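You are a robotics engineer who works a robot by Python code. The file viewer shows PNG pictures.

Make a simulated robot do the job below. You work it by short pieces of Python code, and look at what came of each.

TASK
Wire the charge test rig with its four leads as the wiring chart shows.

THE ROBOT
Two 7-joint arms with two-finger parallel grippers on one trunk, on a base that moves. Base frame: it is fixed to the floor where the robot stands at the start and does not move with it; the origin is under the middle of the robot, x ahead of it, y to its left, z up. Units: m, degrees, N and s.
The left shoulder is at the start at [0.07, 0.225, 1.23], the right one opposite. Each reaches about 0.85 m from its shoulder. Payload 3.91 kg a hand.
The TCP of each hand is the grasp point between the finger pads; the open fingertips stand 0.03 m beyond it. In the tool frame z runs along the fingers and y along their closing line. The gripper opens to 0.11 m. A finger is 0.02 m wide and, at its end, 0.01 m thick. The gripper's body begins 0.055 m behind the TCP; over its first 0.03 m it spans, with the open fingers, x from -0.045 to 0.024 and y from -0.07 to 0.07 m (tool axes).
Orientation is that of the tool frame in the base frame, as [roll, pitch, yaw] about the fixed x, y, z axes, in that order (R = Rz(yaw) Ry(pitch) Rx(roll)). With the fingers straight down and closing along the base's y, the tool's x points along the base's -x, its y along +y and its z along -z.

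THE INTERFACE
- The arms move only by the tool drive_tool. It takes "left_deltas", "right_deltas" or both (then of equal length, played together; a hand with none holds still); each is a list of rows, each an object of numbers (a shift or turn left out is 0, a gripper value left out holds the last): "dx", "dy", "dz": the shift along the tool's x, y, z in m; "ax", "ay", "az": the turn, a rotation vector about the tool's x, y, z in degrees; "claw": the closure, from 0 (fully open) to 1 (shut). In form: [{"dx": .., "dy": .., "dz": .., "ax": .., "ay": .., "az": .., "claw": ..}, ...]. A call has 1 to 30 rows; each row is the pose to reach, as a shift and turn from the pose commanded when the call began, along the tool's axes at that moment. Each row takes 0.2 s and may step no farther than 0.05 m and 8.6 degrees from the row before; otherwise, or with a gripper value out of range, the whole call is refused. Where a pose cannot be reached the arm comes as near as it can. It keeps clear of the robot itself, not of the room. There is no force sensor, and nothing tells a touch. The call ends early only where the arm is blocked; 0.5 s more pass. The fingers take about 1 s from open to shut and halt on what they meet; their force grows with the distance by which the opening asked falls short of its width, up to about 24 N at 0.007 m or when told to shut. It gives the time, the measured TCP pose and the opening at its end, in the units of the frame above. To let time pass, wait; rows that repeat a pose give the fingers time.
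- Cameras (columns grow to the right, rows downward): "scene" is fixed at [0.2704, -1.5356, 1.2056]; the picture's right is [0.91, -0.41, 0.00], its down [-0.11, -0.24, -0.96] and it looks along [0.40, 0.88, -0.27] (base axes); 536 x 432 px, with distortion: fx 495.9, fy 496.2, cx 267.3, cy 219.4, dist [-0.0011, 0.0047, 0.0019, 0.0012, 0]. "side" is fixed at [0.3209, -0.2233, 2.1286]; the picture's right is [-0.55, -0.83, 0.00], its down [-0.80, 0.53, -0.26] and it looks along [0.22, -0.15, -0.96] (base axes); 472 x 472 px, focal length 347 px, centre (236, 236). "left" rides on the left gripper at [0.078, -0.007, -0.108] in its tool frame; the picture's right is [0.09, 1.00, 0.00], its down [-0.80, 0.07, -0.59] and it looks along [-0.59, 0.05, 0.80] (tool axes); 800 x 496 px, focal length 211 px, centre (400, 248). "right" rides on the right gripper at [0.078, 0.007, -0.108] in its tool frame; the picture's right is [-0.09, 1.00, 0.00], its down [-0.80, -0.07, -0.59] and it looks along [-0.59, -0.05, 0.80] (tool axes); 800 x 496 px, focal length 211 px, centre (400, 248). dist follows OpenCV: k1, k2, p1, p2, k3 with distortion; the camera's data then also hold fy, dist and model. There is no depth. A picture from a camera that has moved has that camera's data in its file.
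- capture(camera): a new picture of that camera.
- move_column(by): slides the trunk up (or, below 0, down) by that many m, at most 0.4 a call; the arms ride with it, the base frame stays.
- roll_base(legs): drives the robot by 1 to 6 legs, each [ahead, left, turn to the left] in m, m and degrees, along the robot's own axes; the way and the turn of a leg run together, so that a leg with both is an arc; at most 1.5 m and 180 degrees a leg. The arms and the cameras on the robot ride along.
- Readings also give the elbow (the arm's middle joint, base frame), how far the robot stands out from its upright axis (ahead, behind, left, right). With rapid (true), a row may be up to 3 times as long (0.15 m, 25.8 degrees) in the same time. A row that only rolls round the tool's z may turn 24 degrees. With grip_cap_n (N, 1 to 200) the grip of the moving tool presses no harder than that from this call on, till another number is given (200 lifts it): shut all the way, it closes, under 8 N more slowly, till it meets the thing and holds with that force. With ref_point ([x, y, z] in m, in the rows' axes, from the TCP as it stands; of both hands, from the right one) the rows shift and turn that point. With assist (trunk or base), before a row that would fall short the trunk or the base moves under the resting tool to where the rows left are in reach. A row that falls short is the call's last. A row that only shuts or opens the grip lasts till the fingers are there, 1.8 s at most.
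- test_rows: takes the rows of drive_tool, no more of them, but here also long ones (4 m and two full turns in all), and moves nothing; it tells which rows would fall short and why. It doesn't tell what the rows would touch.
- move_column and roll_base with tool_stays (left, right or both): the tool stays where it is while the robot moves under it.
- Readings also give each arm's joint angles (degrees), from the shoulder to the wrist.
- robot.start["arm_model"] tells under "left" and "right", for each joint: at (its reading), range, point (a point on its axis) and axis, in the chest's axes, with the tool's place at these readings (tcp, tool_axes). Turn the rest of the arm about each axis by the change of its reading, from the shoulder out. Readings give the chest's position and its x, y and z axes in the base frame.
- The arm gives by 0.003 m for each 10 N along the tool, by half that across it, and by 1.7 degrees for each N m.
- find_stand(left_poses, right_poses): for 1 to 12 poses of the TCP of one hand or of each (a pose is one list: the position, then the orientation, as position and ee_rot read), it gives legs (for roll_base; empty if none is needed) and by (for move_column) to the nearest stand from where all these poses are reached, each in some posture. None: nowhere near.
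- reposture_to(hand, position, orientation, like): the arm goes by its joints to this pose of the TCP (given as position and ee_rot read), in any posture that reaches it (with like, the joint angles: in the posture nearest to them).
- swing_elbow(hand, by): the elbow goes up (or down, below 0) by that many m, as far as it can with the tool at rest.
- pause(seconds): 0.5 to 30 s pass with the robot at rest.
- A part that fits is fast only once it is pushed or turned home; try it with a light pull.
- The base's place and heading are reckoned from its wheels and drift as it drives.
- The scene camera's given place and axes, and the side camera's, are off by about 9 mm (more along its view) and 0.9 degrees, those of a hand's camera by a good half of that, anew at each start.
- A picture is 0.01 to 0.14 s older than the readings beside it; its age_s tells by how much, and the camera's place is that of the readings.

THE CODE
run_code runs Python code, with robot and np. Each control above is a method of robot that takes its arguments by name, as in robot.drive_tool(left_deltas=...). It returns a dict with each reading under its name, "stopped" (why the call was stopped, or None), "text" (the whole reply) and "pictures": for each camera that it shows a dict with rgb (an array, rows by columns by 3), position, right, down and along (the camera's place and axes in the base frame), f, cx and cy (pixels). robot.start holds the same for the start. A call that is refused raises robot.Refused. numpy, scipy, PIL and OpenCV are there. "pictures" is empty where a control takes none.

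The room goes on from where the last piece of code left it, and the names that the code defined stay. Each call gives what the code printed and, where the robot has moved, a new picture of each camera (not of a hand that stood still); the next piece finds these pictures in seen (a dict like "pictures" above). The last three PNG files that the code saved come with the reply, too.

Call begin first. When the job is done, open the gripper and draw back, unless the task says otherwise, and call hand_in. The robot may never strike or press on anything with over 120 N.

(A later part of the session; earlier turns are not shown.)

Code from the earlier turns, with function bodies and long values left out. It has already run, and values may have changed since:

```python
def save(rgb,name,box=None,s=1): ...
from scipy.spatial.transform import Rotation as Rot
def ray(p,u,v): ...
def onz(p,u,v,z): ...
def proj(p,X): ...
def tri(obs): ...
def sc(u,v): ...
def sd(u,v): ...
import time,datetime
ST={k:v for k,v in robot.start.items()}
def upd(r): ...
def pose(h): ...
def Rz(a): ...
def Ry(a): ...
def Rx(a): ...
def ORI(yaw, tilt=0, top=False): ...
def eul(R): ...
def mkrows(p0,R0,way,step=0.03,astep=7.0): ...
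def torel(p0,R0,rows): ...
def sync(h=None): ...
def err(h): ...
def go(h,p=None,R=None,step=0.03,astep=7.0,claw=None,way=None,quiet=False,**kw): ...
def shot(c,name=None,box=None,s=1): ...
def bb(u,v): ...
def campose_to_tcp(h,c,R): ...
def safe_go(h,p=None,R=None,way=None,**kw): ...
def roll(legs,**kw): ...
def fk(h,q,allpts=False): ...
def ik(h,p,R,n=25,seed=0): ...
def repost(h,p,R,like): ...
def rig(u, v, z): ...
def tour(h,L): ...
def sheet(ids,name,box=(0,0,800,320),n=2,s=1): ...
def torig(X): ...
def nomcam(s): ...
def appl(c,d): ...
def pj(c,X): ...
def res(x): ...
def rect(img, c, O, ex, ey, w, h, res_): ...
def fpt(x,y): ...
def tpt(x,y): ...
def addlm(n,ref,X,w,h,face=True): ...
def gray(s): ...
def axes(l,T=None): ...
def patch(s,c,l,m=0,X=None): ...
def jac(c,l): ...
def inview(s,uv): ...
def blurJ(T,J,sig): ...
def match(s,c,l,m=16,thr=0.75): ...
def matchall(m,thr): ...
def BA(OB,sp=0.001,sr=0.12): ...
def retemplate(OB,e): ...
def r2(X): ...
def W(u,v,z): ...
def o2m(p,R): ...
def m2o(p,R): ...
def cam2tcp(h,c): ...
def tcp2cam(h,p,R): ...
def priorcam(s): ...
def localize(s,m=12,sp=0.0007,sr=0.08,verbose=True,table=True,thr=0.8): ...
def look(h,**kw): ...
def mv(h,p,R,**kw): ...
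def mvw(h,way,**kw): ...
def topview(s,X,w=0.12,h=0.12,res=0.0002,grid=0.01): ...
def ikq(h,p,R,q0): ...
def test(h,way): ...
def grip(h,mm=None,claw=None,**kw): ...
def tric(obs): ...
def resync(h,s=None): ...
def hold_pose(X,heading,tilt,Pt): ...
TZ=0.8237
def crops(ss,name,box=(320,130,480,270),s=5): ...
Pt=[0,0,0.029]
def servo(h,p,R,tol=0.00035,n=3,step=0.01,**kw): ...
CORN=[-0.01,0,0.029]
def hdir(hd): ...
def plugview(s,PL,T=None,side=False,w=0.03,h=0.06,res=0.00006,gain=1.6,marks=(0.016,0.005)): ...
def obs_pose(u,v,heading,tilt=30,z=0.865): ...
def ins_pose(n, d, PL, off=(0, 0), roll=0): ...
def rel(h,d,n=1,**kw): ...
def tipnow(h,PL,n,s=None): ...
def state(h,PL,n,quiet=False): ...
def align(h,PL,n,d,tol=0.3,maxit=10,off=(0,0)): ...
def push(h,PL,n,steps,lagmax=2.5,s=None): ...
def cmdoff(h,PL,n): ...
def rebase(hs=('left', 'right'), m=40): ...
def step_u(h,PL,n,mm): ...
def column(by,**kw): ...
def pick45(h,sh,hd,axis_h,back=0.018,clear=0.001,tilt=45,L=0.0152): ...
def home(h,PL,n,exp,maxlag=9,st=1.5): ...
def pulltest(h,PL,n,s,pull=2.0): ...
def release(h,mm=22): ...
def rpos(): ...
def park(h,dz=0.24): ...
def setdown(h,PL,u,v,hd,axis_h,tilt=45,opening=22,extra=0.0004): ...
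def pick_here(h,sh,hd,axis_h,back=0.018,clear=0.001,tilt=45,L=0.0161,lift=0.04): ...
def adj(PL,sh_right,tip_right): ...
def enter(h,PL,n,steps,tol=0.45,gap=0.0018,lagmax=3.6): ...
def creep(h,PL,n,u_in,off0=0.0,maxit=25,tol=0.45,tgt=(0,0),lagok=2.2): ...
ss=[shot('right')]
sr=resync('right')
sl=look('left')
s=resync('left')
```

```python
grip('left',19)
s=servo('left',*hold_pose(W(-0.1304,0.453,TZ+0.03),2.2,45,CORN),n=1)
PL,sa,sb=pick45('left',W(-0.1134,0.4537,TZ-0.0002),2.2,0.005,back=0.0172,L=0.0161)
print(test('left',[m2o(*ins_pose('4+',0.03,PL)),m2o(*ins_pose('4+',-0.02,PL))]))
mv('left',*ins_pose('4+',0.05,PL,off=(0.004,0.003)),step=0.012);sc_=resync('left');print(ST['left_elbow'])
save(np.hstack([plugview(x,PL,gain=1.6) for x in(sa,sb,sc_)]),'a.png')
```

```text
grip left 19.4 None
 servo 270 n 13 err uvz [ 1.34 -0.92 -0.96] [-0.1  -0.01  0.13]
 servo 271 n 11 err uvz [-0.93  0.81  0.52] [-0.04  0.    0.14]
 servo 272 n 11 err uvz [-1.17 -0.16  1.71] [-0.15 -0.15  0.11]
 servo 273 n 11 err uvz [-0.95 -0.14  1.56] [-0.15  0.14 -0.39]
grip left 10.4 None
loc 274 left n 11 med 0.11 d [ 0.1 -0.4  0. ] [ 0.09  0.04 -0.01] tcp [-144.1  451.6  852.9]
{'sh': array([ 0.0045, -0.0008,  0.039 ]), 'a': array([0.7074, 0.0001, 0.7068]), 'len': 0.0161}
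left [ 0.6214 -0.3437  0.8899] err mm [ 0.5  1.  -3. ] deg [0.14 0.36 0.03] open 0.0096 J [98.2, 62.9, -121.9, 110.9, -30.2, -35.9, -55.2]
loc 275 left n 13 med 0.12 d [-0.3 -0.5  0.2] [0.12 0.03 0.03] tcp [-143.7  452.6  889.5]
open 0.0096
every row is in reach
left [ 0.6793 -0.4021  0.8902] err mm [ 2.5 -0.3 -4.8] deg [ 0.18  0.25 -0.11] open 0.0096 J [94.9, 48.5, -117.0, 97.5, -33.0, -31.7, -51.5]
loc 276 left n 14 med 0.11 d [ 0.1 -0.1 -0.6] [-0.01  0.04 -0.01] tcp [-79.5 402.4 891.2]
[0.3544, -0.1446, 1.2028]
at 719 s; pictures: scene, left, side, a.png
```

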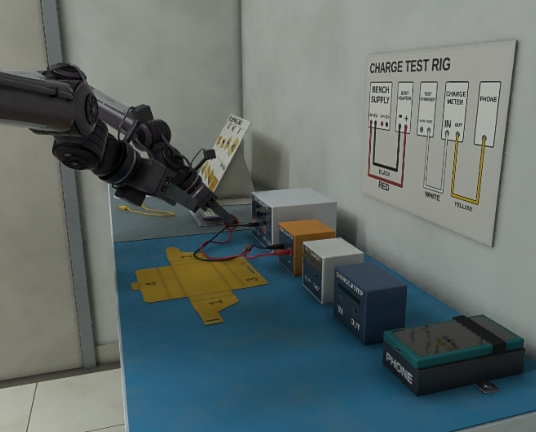

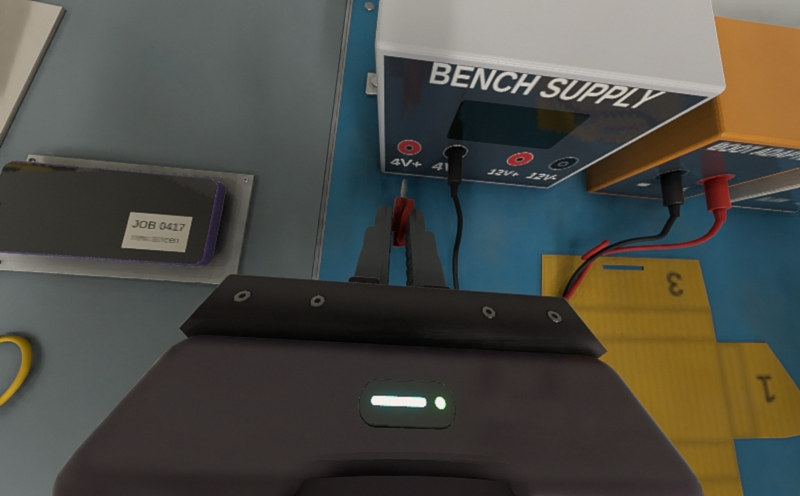

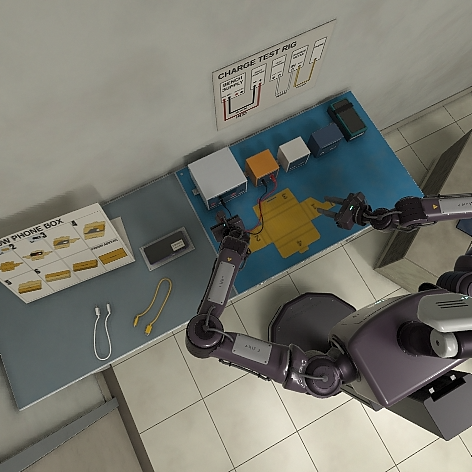

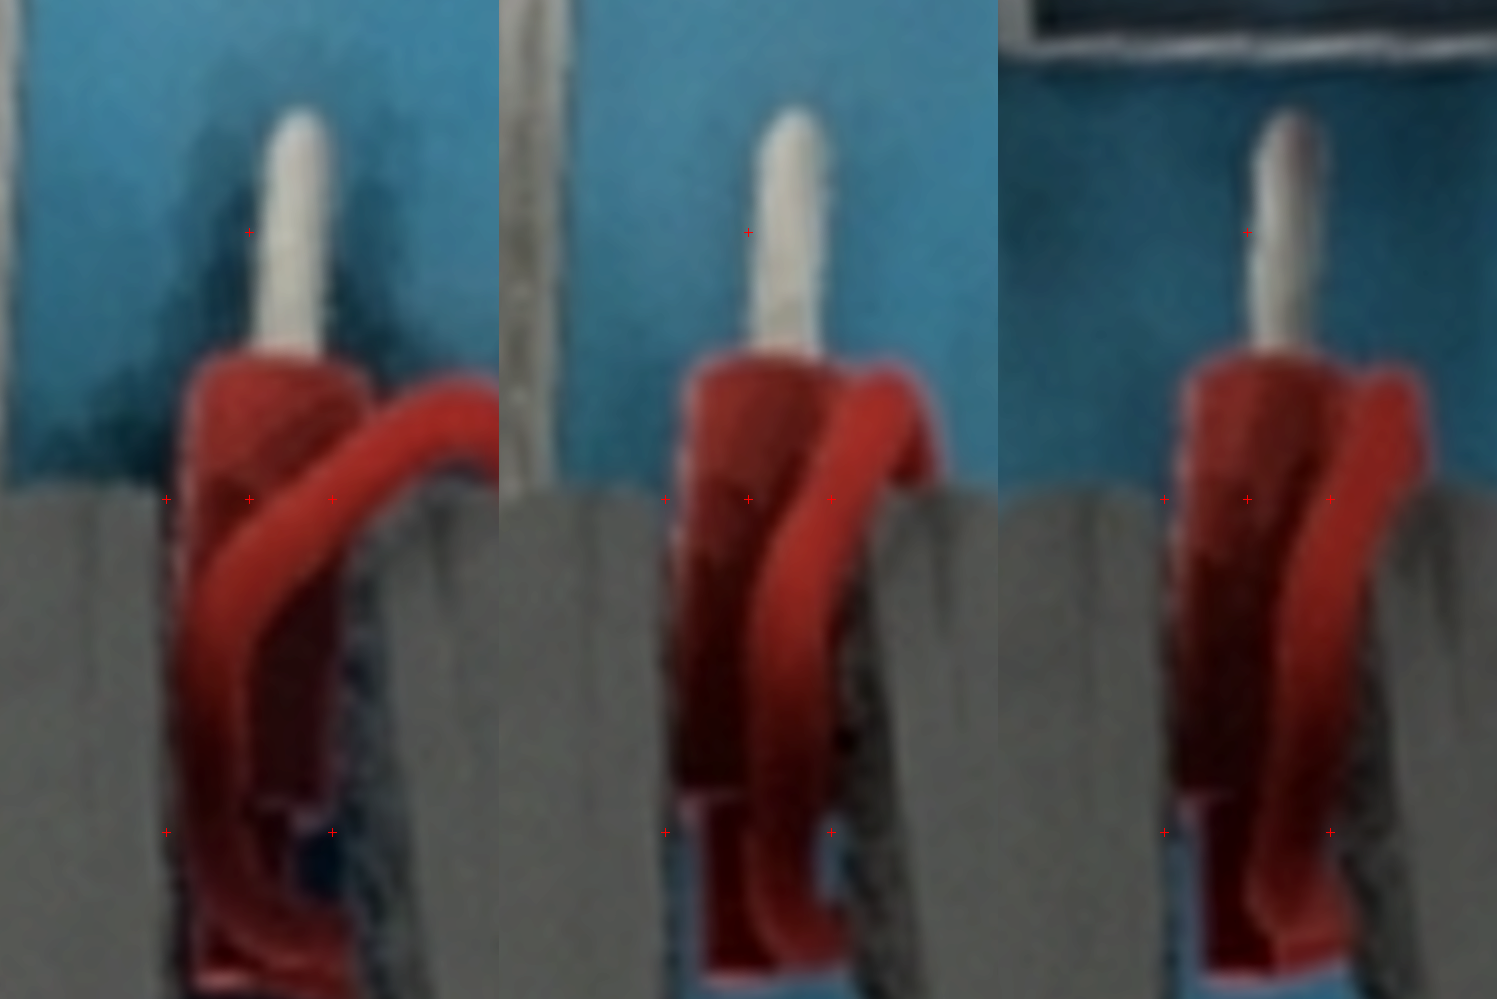

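```python
mvw('left',[hold_pose(W(-0.10,0.43,TZ+0.04),0,45,PL['sh']),hold_pose(W(-0.115,0.44,TZ+0.011),0,45,PL['sh'])],step=0.01)
s0=look('left');grip('left',16);s1=resync('left');p,R=s1['T']
mv('left',p-R[:,2]*0.05,R,step=0.008);s2=look('left')
grip('left',70);mv('left',*hold_pose(W(-0.15,0.42,TZ+0.06),0,45,Pt));s=resync('left')
crops([s0,s1,s2],'a.png',(340,140,480,290),4)
save(np.clip(topview(s,W(-0.13,0.42,TZ+.005),0.14,0.14,0.000175)*1.4,0,255),'b.png')
```

```text
left [ 0.6172 -0.3581  0.8586] err mm [-0.5 -2.1 -0.5] deg [-0.08 -0.09 -0.12] open 0.0096 J [92.5, 61.2, -122.1, 109.0, -22.5, -36.9, -60.5]
loc 277 left n 12 med 0.13 d [-1.4  0.  -0.5] [0.1  0.02 0.01] tcp [-146.   439.7  859.3]
grip left 15.5 None
loc 278 left n 12 med 0.11 d [-1.4  0.  -0.7] [0.1  0.05 0.03] tcp [-146.5  439.1  859.7]
left [ 0.5835 -0.3512  0.8944] err mm [ 1.6  1.  -0.6] deg [ 0.07  0.05 -0.03] open 0.0155 J [99.2, 68.4, -123.1, 119.2, -29.1, -38.9, -58.2]
loc 279 left n 17 med 0.1 d [-0.2  0.9 -0.3] [0.06 0.09 0.02] tcp [-181.   441.4  894.1]
grip left 69.9 None
left [ 0.5917 -0.373   0.9038] err mm [ 1.1 -0.4 -0.4] deg [ 0.01  0.1  -0.15] open 0.0699 J [99.3, 63.7, -120.3, 117.9, -34.2, -39.1, -52.4]
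loc 280 left n 17 med 0.1 d [-0.8 -0.2  0.1] [-0.02 -0.02 -0.03] tcp [-169.1  420.8  903.9]
at 726 s; pictures: scene, left, side, a.png, b.png
```

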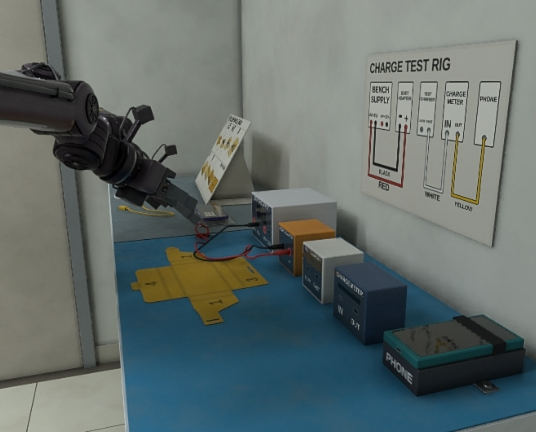

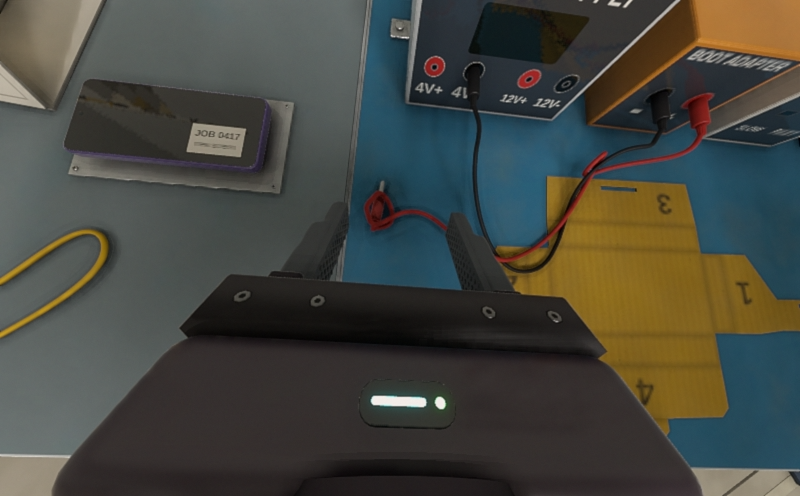

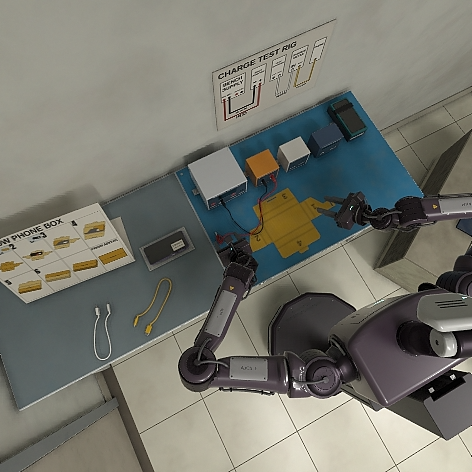

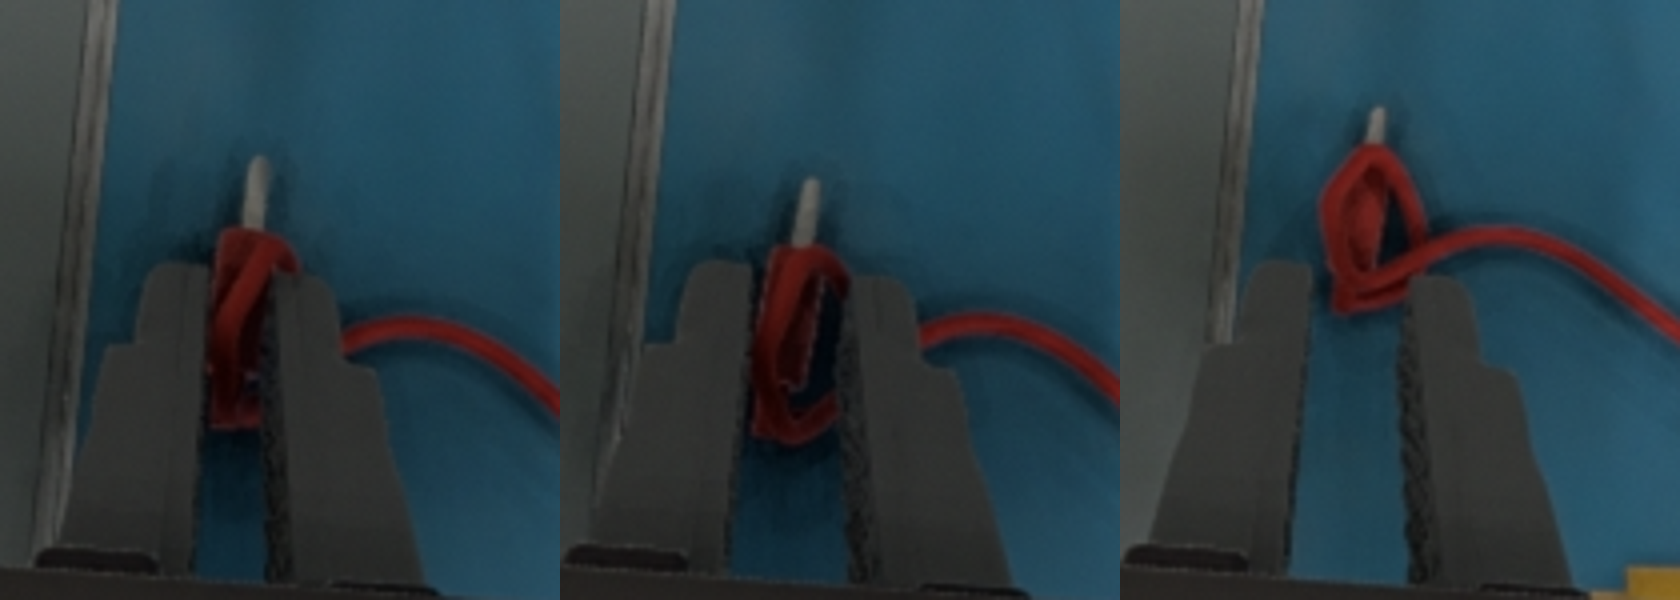

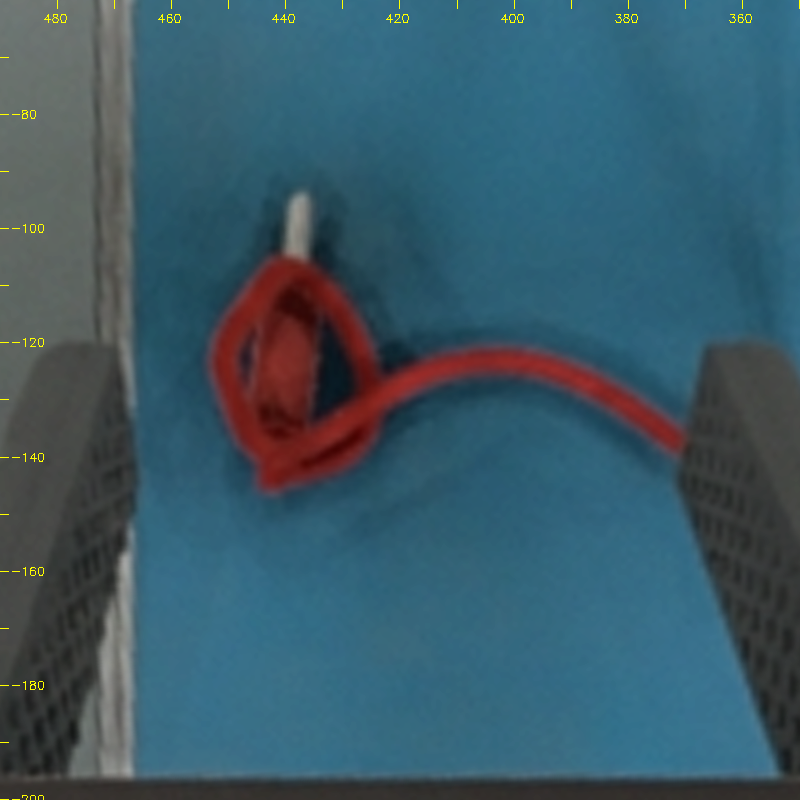

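```python
grip('left',20)
r=mvw('left',[hold_pose(W(-0.14,0.44,TZ+0.11),30,10,Pt),hold_pose(W(-0.11,0.44,TZ+0.08),110,0,Pt),hold_pose(W(-0.094,0.4372,TZ+0.03),174,0,Pt)])
s=resync('left');save(np.clip(topview(s,W(-0.11,0.43,TZ+.005),0.1,0.1,0.000125)*1.4,0,255),'b.png')
way=[hold_pose(W(-0.094,0.4372,TZ+0.06),174,0,Pt),hold_pose(W(-0.13,0.43,TZ+0.2),174,0,Pt),hold_pose(W(-0.15,0.43,TZ+0.2),80,0,Pt),hold_pose(W(-0.16,0.44,TZ+0.2),-20,0,Pt),hold_pose(W(-0.17,0.45,TZ+0.2),-115,0,Pt)]
print(test('left',[m2o(*x) for x in way]))
```

```text
grip left 19.9 None
left [ 0.6689 -0.3652  0.8832] err mm [0.2 0.4 0.5] deg [ 0.32  0.03 -0.15] open 0.0199 J [94.0, 26.3, -111.7, 53.3, -75.8, 14.3, 112.0]
loc 281 left n 3 med 0.07 d [-0.5 -0.2 -0.2] [ 0.09  0.01 -0.03] tcp [-94.6 437.3 883. ]
left hand would fall short: row 18, 19, 20, 21, 22, 23, 24, 25 (row 18: joint 5, 7 at its end (1 is at the shoulder); short by 0.001 m and 116.0 degrees; another posture of the arm reaches the last pose; with assist the robot looks for a place from which the rows are in reach)
at 735 s; pictures: scene, left, side, b.png
```

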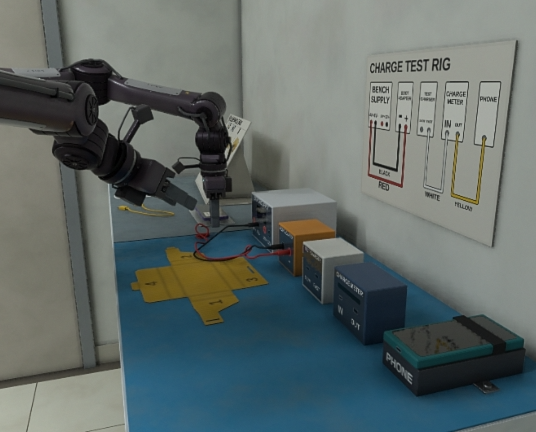

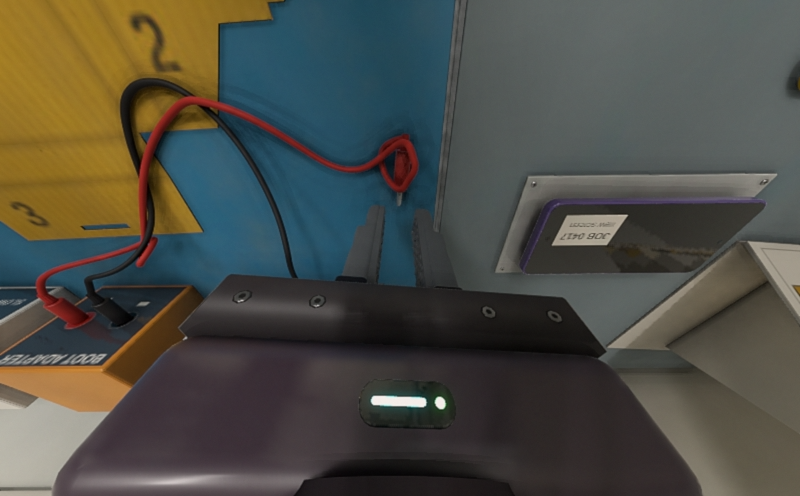

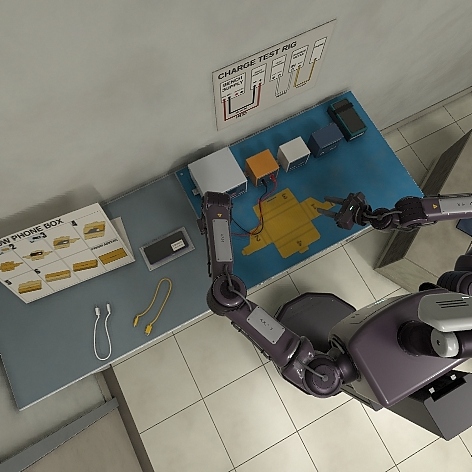

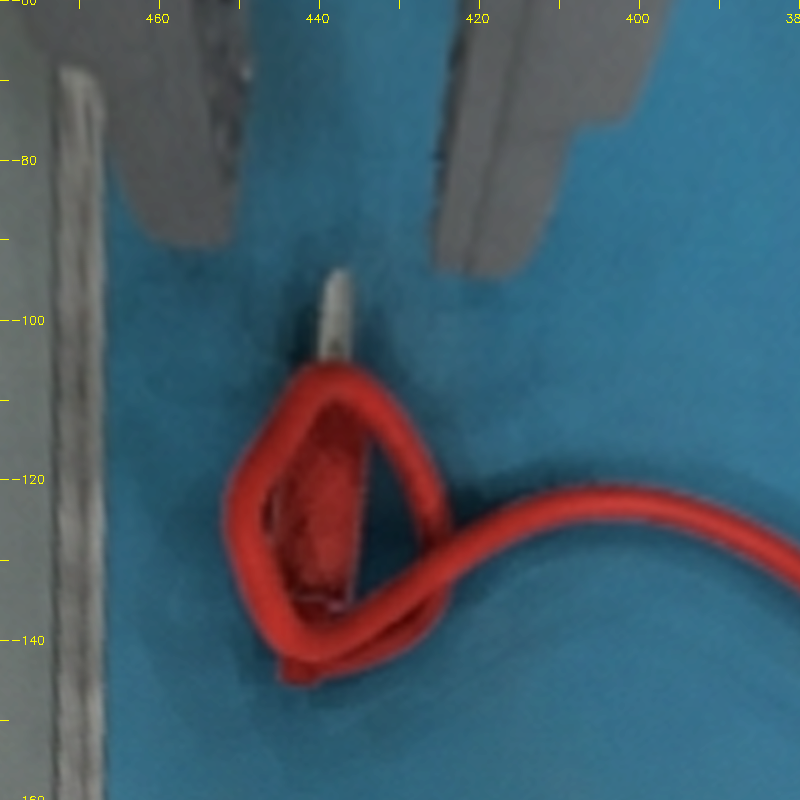

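```python
def torel(p0,R0,rows):
    out=[];prev=np.zeros(3)
    for p,R in rows:
        d=R0.T@(p-p0);a=Rot.from_matrix(R0.T@R).as_rotvec(degrees=True);n=np.linalg.norm(a)
        if n>1e-6:
            b=a*(n-360)/n
            if np.linalg.norm(b-prev)<np.linalg.norm(a-prev): a=b
        prev=a
        out.append(dict(dx=float(d[0]),dy=float(d[1]),dz=float(d[2]),ax=float(a[0]),ay=float(a[1]),az=float(a[2])))
    return out
print(test('left',[m2o(*x) for x in way]))
mv('left',*hold_pose(W(-0.094,0.4374,TZ+0.0015),174,0,Pt),step=0.008)
grip('left',claw=1)
mvw('left',way[:2],step=0.015)
mv('right',*hold_pose(W(-0.2,0.16,TZ+0.16),60,75,Pt))
sr=look('right');save(sr['rgb'],'a.png',(250,30,600,280),4);s=look('left');print(ST['left_opening'])
```

```text
every row is in reach
left [ 0.6692 -0.366   0.854 ] err mm [ 0.4 -0.6 -0.2] deg [-0.46 -0.2  -0.15] open 0.0199 J [90.7, 26.0, -111.5, 51.7, -72.8, 13.6, 111.6]
grip left 2.4 None
left [ 0.6304 -0.3693  1.0533] err mm [-1.7 -1.3  0.6] deg [-0.44 -0.1  -0.15] open 0.0024 J [125.5, 27.6, -131.4, 73.2, -76.9, 36.2, 122.3]
right [ 0.5106 -0.6483  0.9913] err mm [0.3 0.4 0.1] deg [ 0.17 -0.44 -0.22] open 0.0399 J [83.8, 62.2, -111.9, 119.7, 7.6, 0.7, -107.0]
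loc 282 right n 12 med 0.08 d [-0.3  0.2  0.2] [-0.06  0.    0.06] tcp [-214.5  135.4  990.7]
loc 283 left n 14 med 0.14 d [ 0.9 -0.3 -0.1] [ 0.01 -0.04  0.  ] tcp [-131.1  430.5 1053. ]
0.0024
at 743 s; pictures: scene, right, left, side, a.png
```

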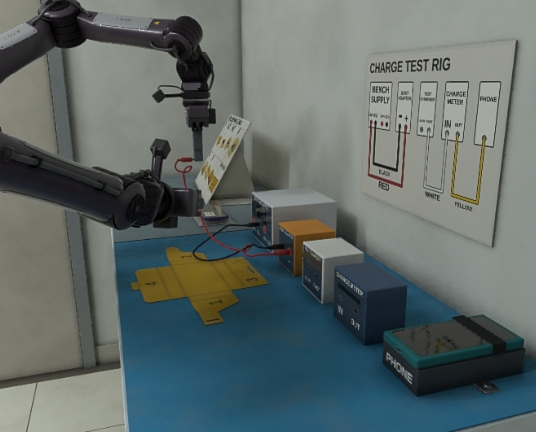

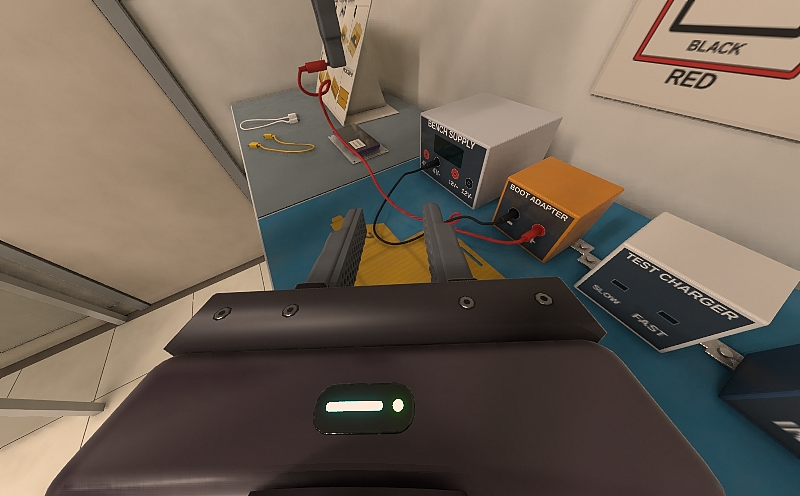

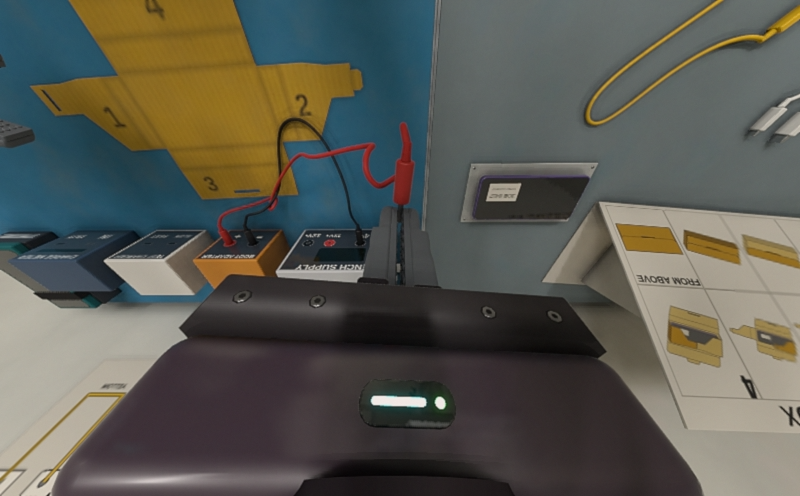

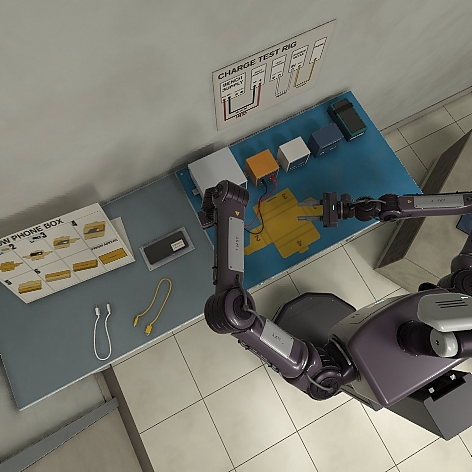

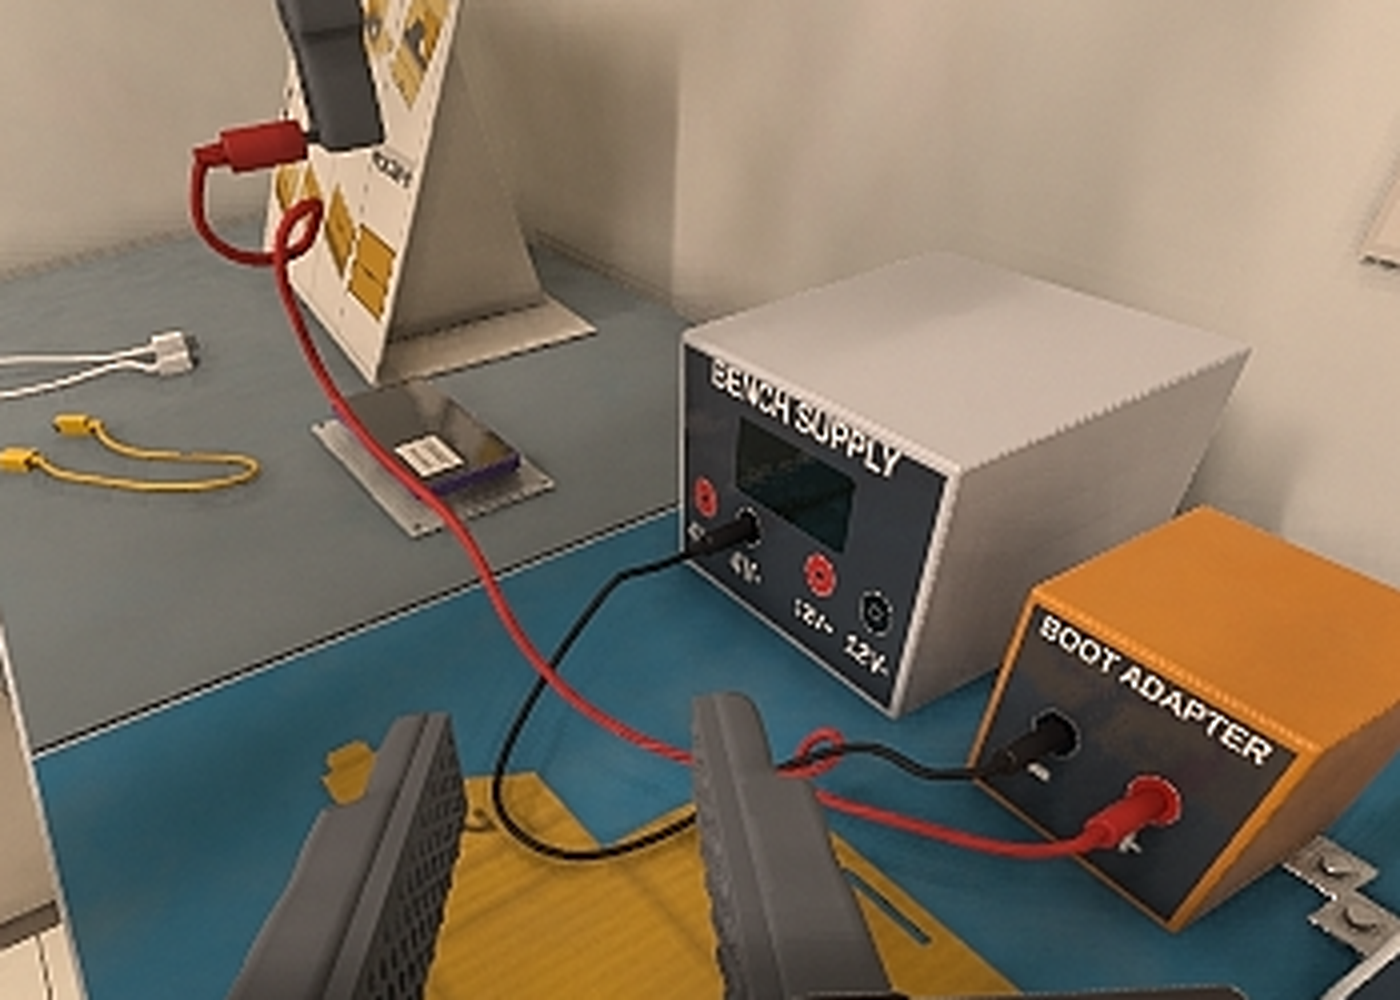

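```python
ss=[]
for w in way[2:]:
    mvw('left',[w],astep=8);ss.append(shot('right'))
crops(ss,'a.png',(260,30,480,250),3)
```

```text
left [ 0.6108 -0.3644  1.0532] err mm [-1.5  1.   0.5] deg [-0.19  0.06 -0.05] open 0.0024 J [131.7, 28.5, -138.2, 81.8, -70.2, 38.9, 34.6]
left [ 0.6017 -0.3534  1.0536] err mm [-2.   0.7  0.9] deg [-0.5  -0.3  -0.15] open 0.0024 J [133.6, 31.1, -139.2, 85.0, -69.6, 37.8, -65.1]
left [ 0.5937 -0.343   1.0529] err mm [-1.4 -0.1  0.2] deg [0.05 0.08 0.15] open 0.0024 J [135.6, 32.6, -141.0, 87.7, -69.0, 37.8, -159.8]
at 752 s; pictures: scene, left, side, a.png
```

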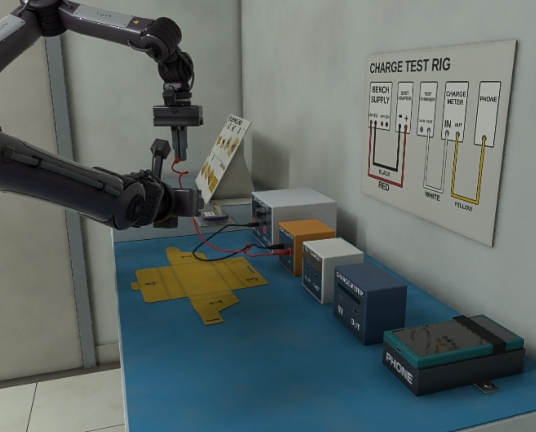

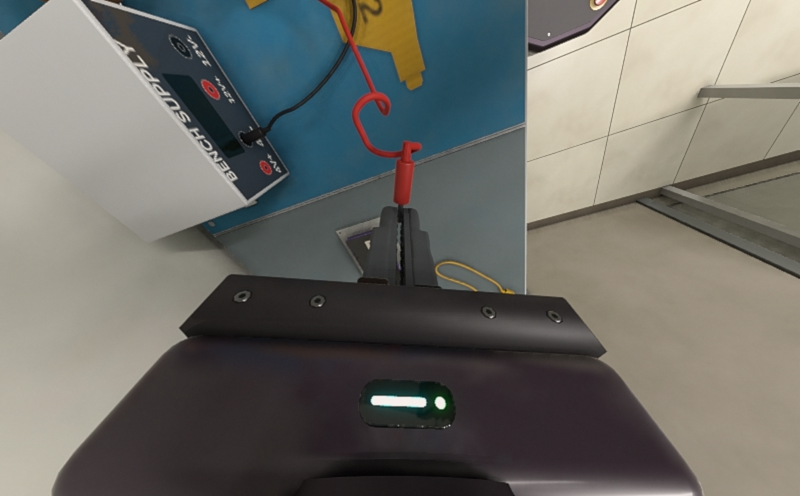

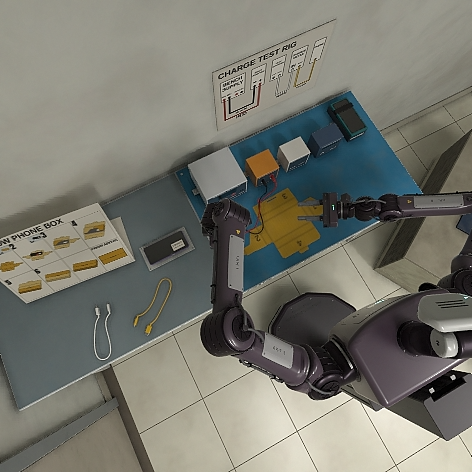

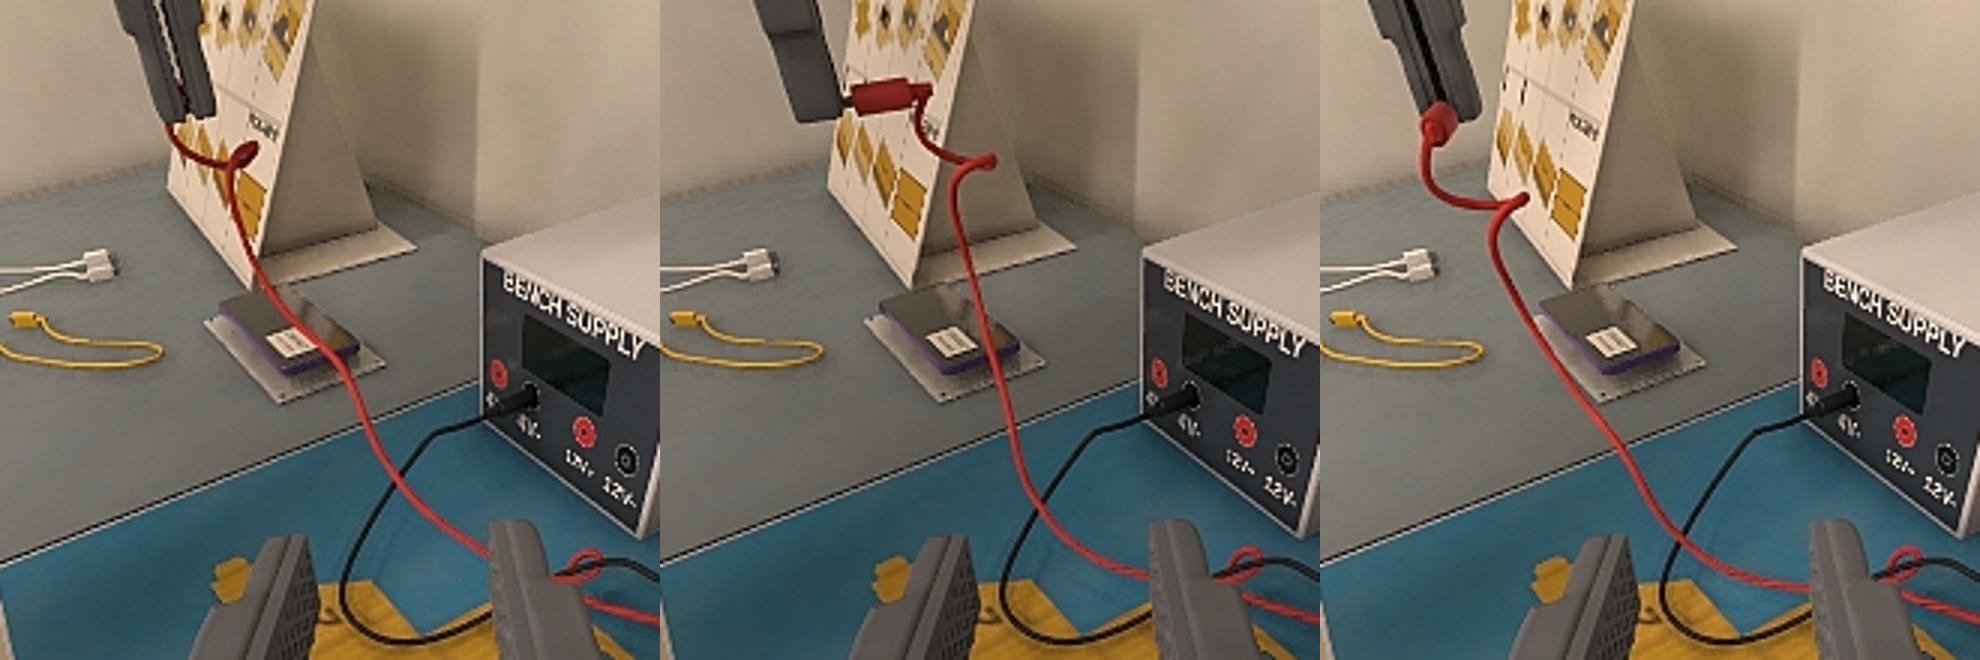

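```python
ss=[]
for b in [(-0.22,0.50,0.13),(-0.225,0.535,0.11)]:
    mv('left',*hold_pose(W(b[0]+0.021,b[1]+0.045,TZ+b[2]),-115,0,Pt),step=0.01);ss.append(shot('right'))
crops(ss,'a.png',(240,60,560,290),3);s=look('left')
```

```text
left [ 0.5786 -0.2454  0.9826] err mm [-0.2 -0.5 -0.1] deg [-0.14 -0.03  0.15] open 0.0024 J [131.6, 48.0, -144.0, 90.3, -68.9, 26.3, -170.3]
NOT MOVED: left hand would fall short: row 2 (row 2: joint 3, 7 at its end (1 is at the shoulder); short by 0.018 m and 0.0 degrees; another posture of the arm reaches the last pose; with assist the robot looks for a place from which the rows are in reach)
loc 289 left n 3 med 0.11 d [ 0.6  0.5 -0. ] [ 0.04  0.02 -0.04] tcp [-199.9  544.5  982.6]
at 755 s; pictures: scene, left, side, a.png
```

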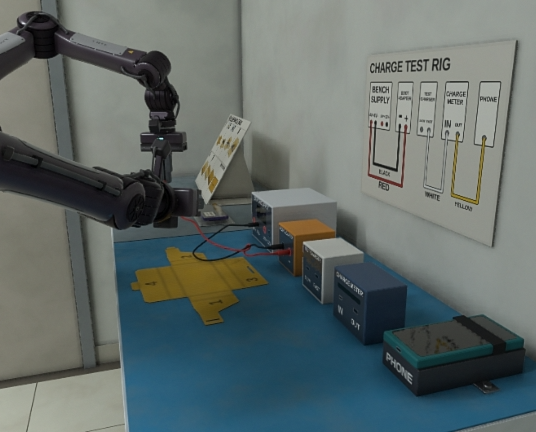

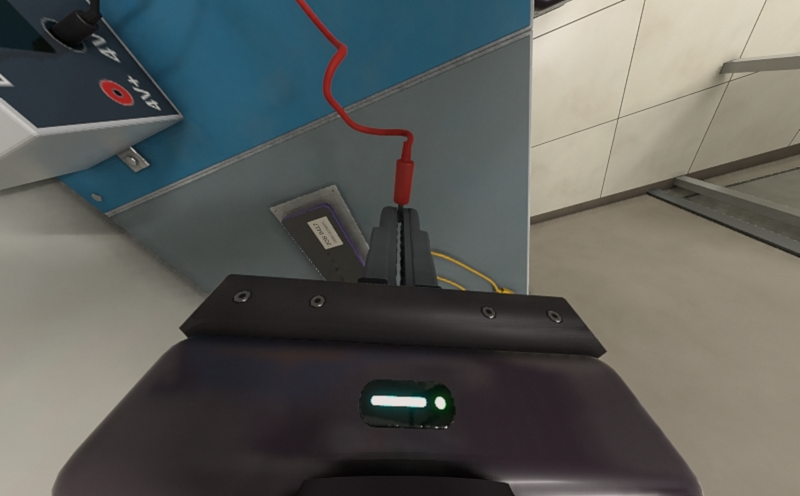

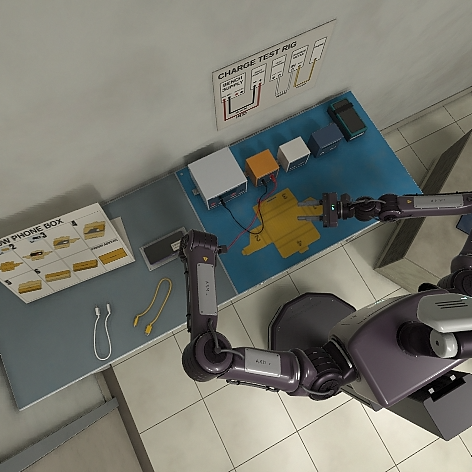

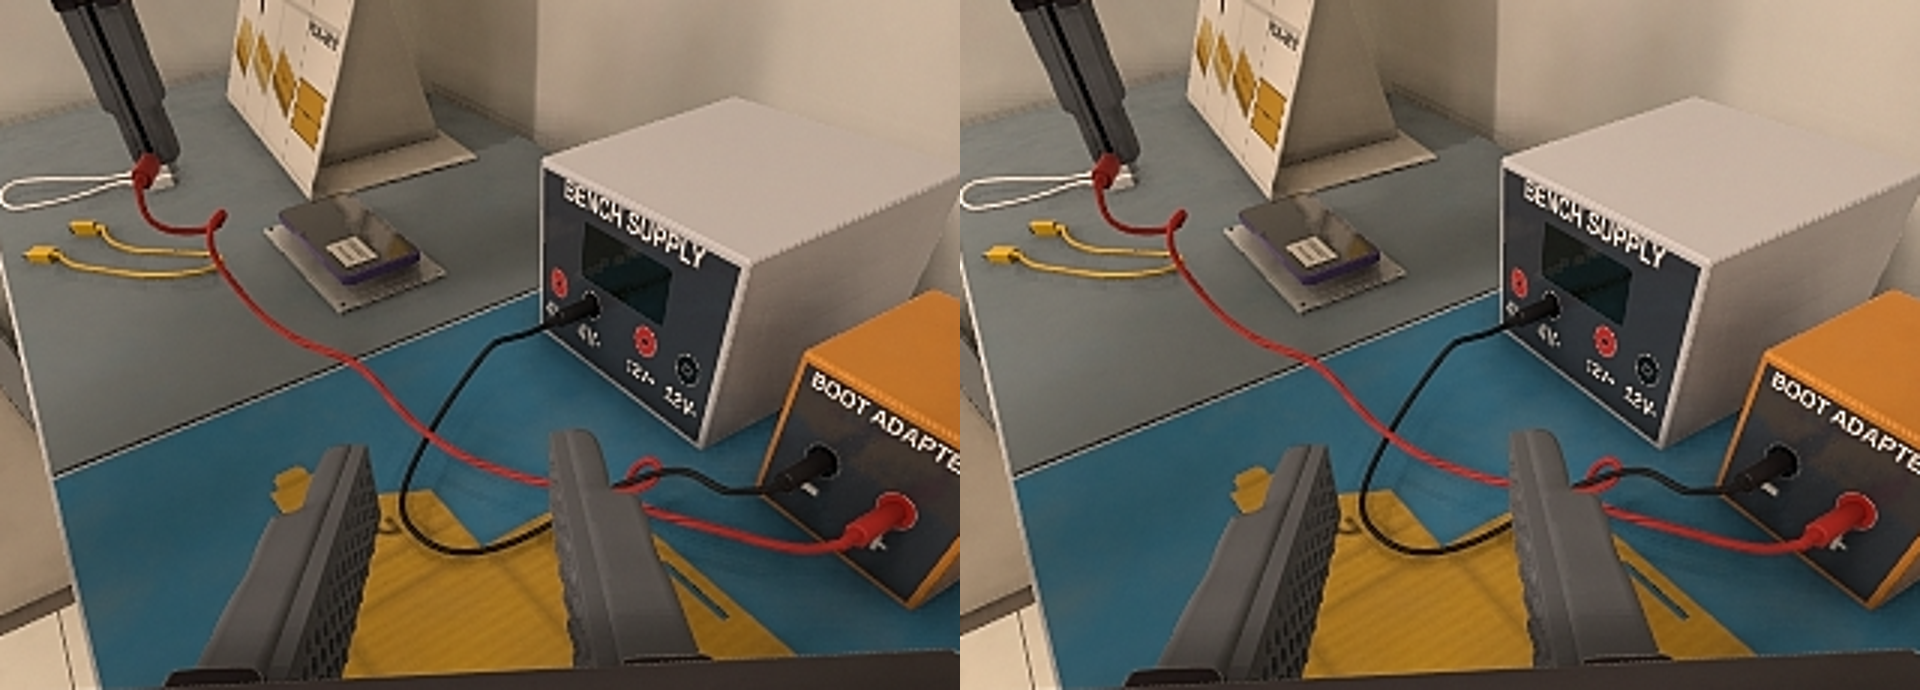

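```python
ss=[]
for b in [(-0.225,0.54,0.11),(-0.23,0.57,0.10)]:
    mv('left',*hold_pose(W(b[0]+0.009,b[1]+0.049,TZ+b[2]),-100,0,Pt),step=0.01);ss.append(shot('right'))
crops(ss,'a.png',(240,60,560,290),3);s=look('left')
```

```text
left [ 0.5645 -0.2003  0.9605] err mm [-3.2 -1.2 -2.2] deg [-0.28 -0.23  0.15] open 0.0024 J [129.3, 56.7, -141.5, 89.8, -72.3, 20.4, -162.9]
left [ 0.5654 -0.1691  0.9517] err mm [-1.2 -0.4 -1. ] deg [-0.28 -0.23  0.05] open 0.0024 J [128.9, 58.9, -143.4, 86.8, -71.7, 20.0, -167.9]
loc 292 left n 0 med 9.0 d [0. 0. 0.] [0. 0. 0.] tcp [-222.1  618.5  951.6]
at 758 s; pictures: scene, left, side, a.png
```

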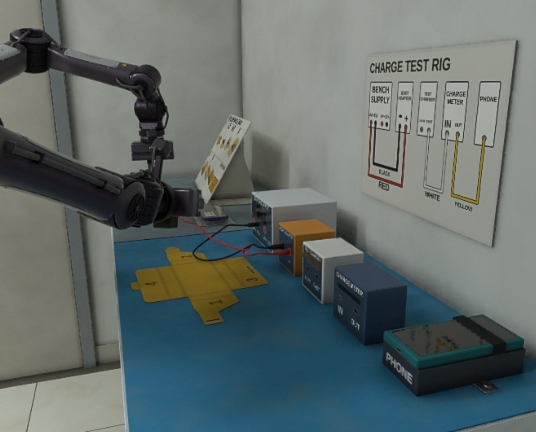

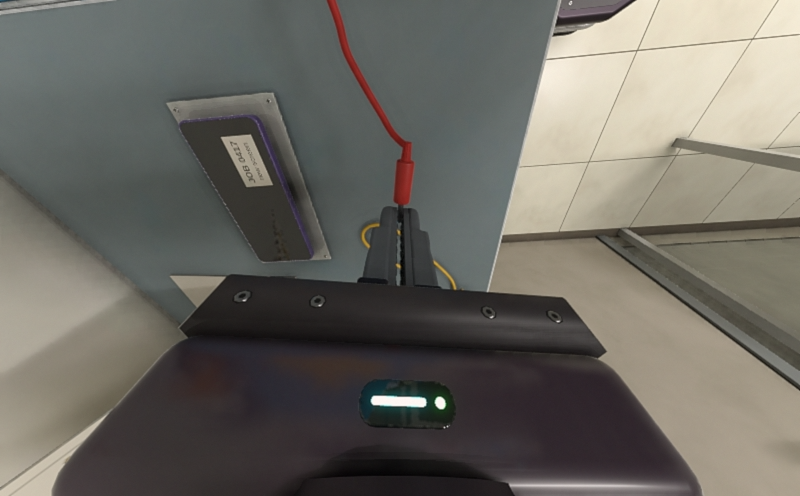

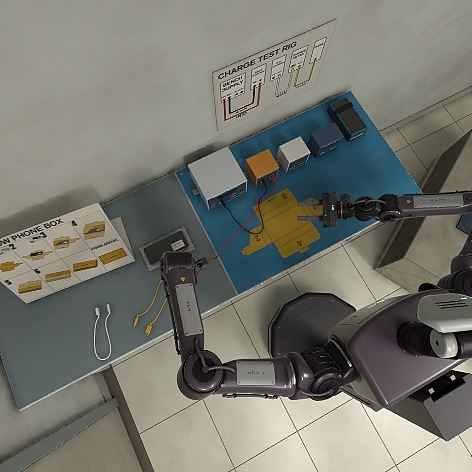

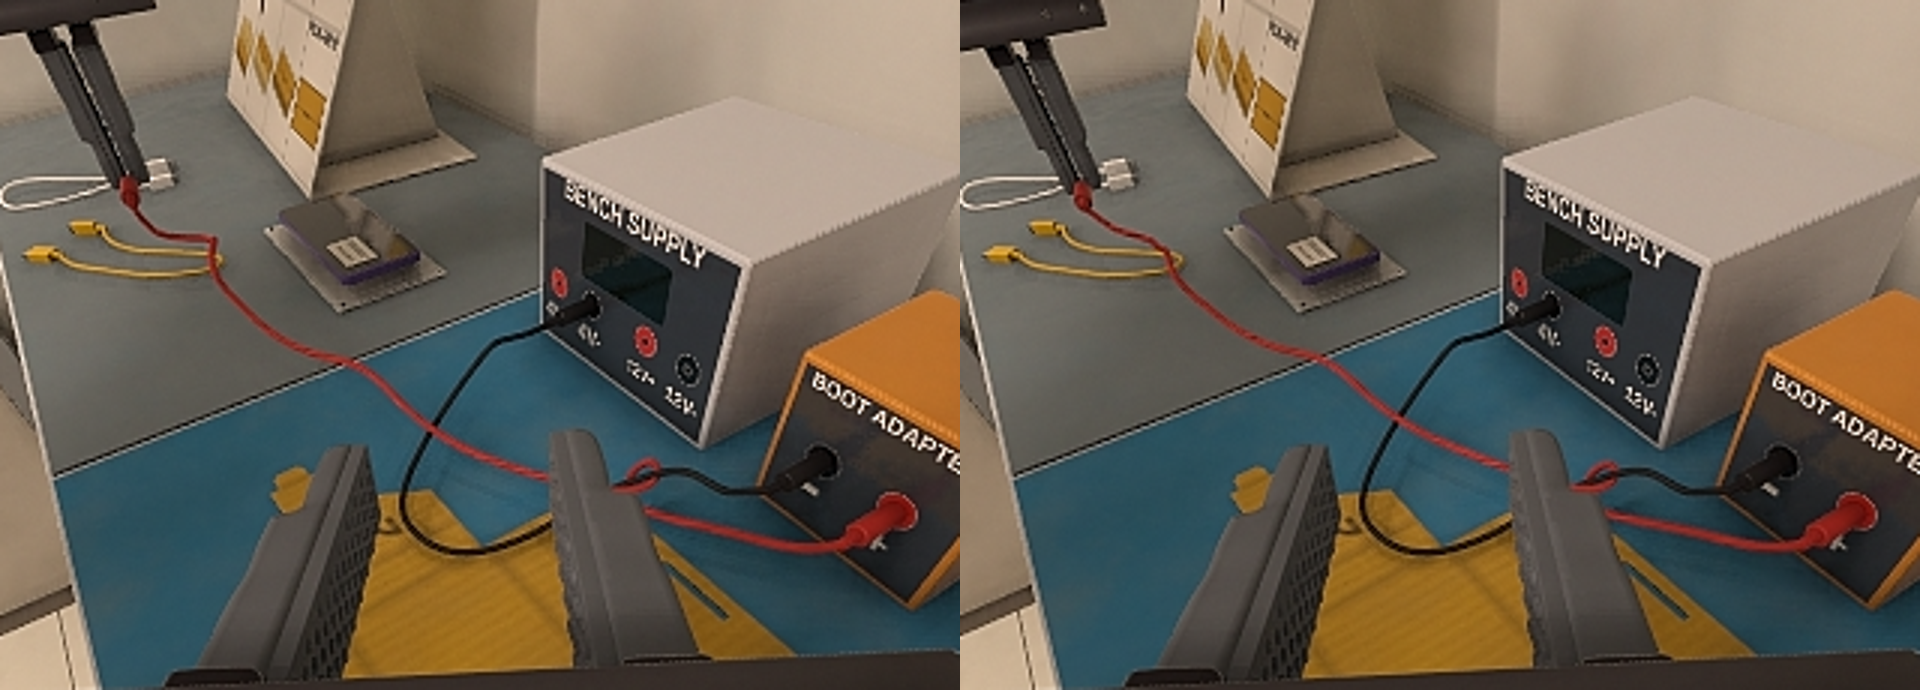

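```python
upd(robot.pause(seconds=8))
mv('left',*hold_pose(W(-0.221,0.622,TZ+0.002),-100,0,Pt),step=0.012)
upd(robot.pause(seconds=3));grip('left',20)
mv('right',*hold_pose(W(-0.22,0.02,TZ+0.2),20,50,Pt))
mvw('left',[hold_pose(W(-0.221,0.622,TZ+0.08),-100,0,Pt),hold_pose(W(-0.23,0.59,TZ+0.09),0,10,Pt)])
grip('left',60)
r=mv('left',*hold_pose(W(-0.225,0.585,TZ+0.05),75,45,Pt));s=resync('left')
save(np.clip(topview(s,W(-0.225,0.585,TZ+.005),0.12,0.1,0.000125)*1.4,0,255),'b.png')
```

```text
left [ 0.5678 -0.1673  0.8536] err mm [ 0.8 -1.6 -1.1] deg [-0.28 -0.23  0.05] open 0.0024 J [109.2, 60.5, -133.5, 82.0, -64.1, 12.8, -169.0]
grip left 19.7 None
right [ 0.4669 -0.7676  1.0408] err mm [-0.6 -0.1 -1.5] deg [ 0.19 -0.27  0.01] open 0.0399 J [107.1, 72.7, -100.8, 139.5, -52.7, -28.3, -50.7]
left [ 0.5468 -0.1968  0.9425] err mm [-2.1 -1.2  0.2] deg [-0.22 -0.17  0.22] open 0.0197 J [114.0, 74.6, -117.8, 100.5, -75.0, 1.1, -64.6]
grip left 59.9 None
left [ 0.5481 -0.2224  0.8938] err mm [-2.3 -1.6 -0.4] deg [-0.11 -0.26  0.17] open 0.0599 J [109.6, 35.7, -139.2, 101.6, -84.3, -22.1, 51.6]
loc 293 left n 0 med 9.0 d [0. 0. 0.] [0. 0. 0.] tcp [-231.9  563.7  894.4]
at 783 s; pictures: scene, right, left, side, b.png
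```

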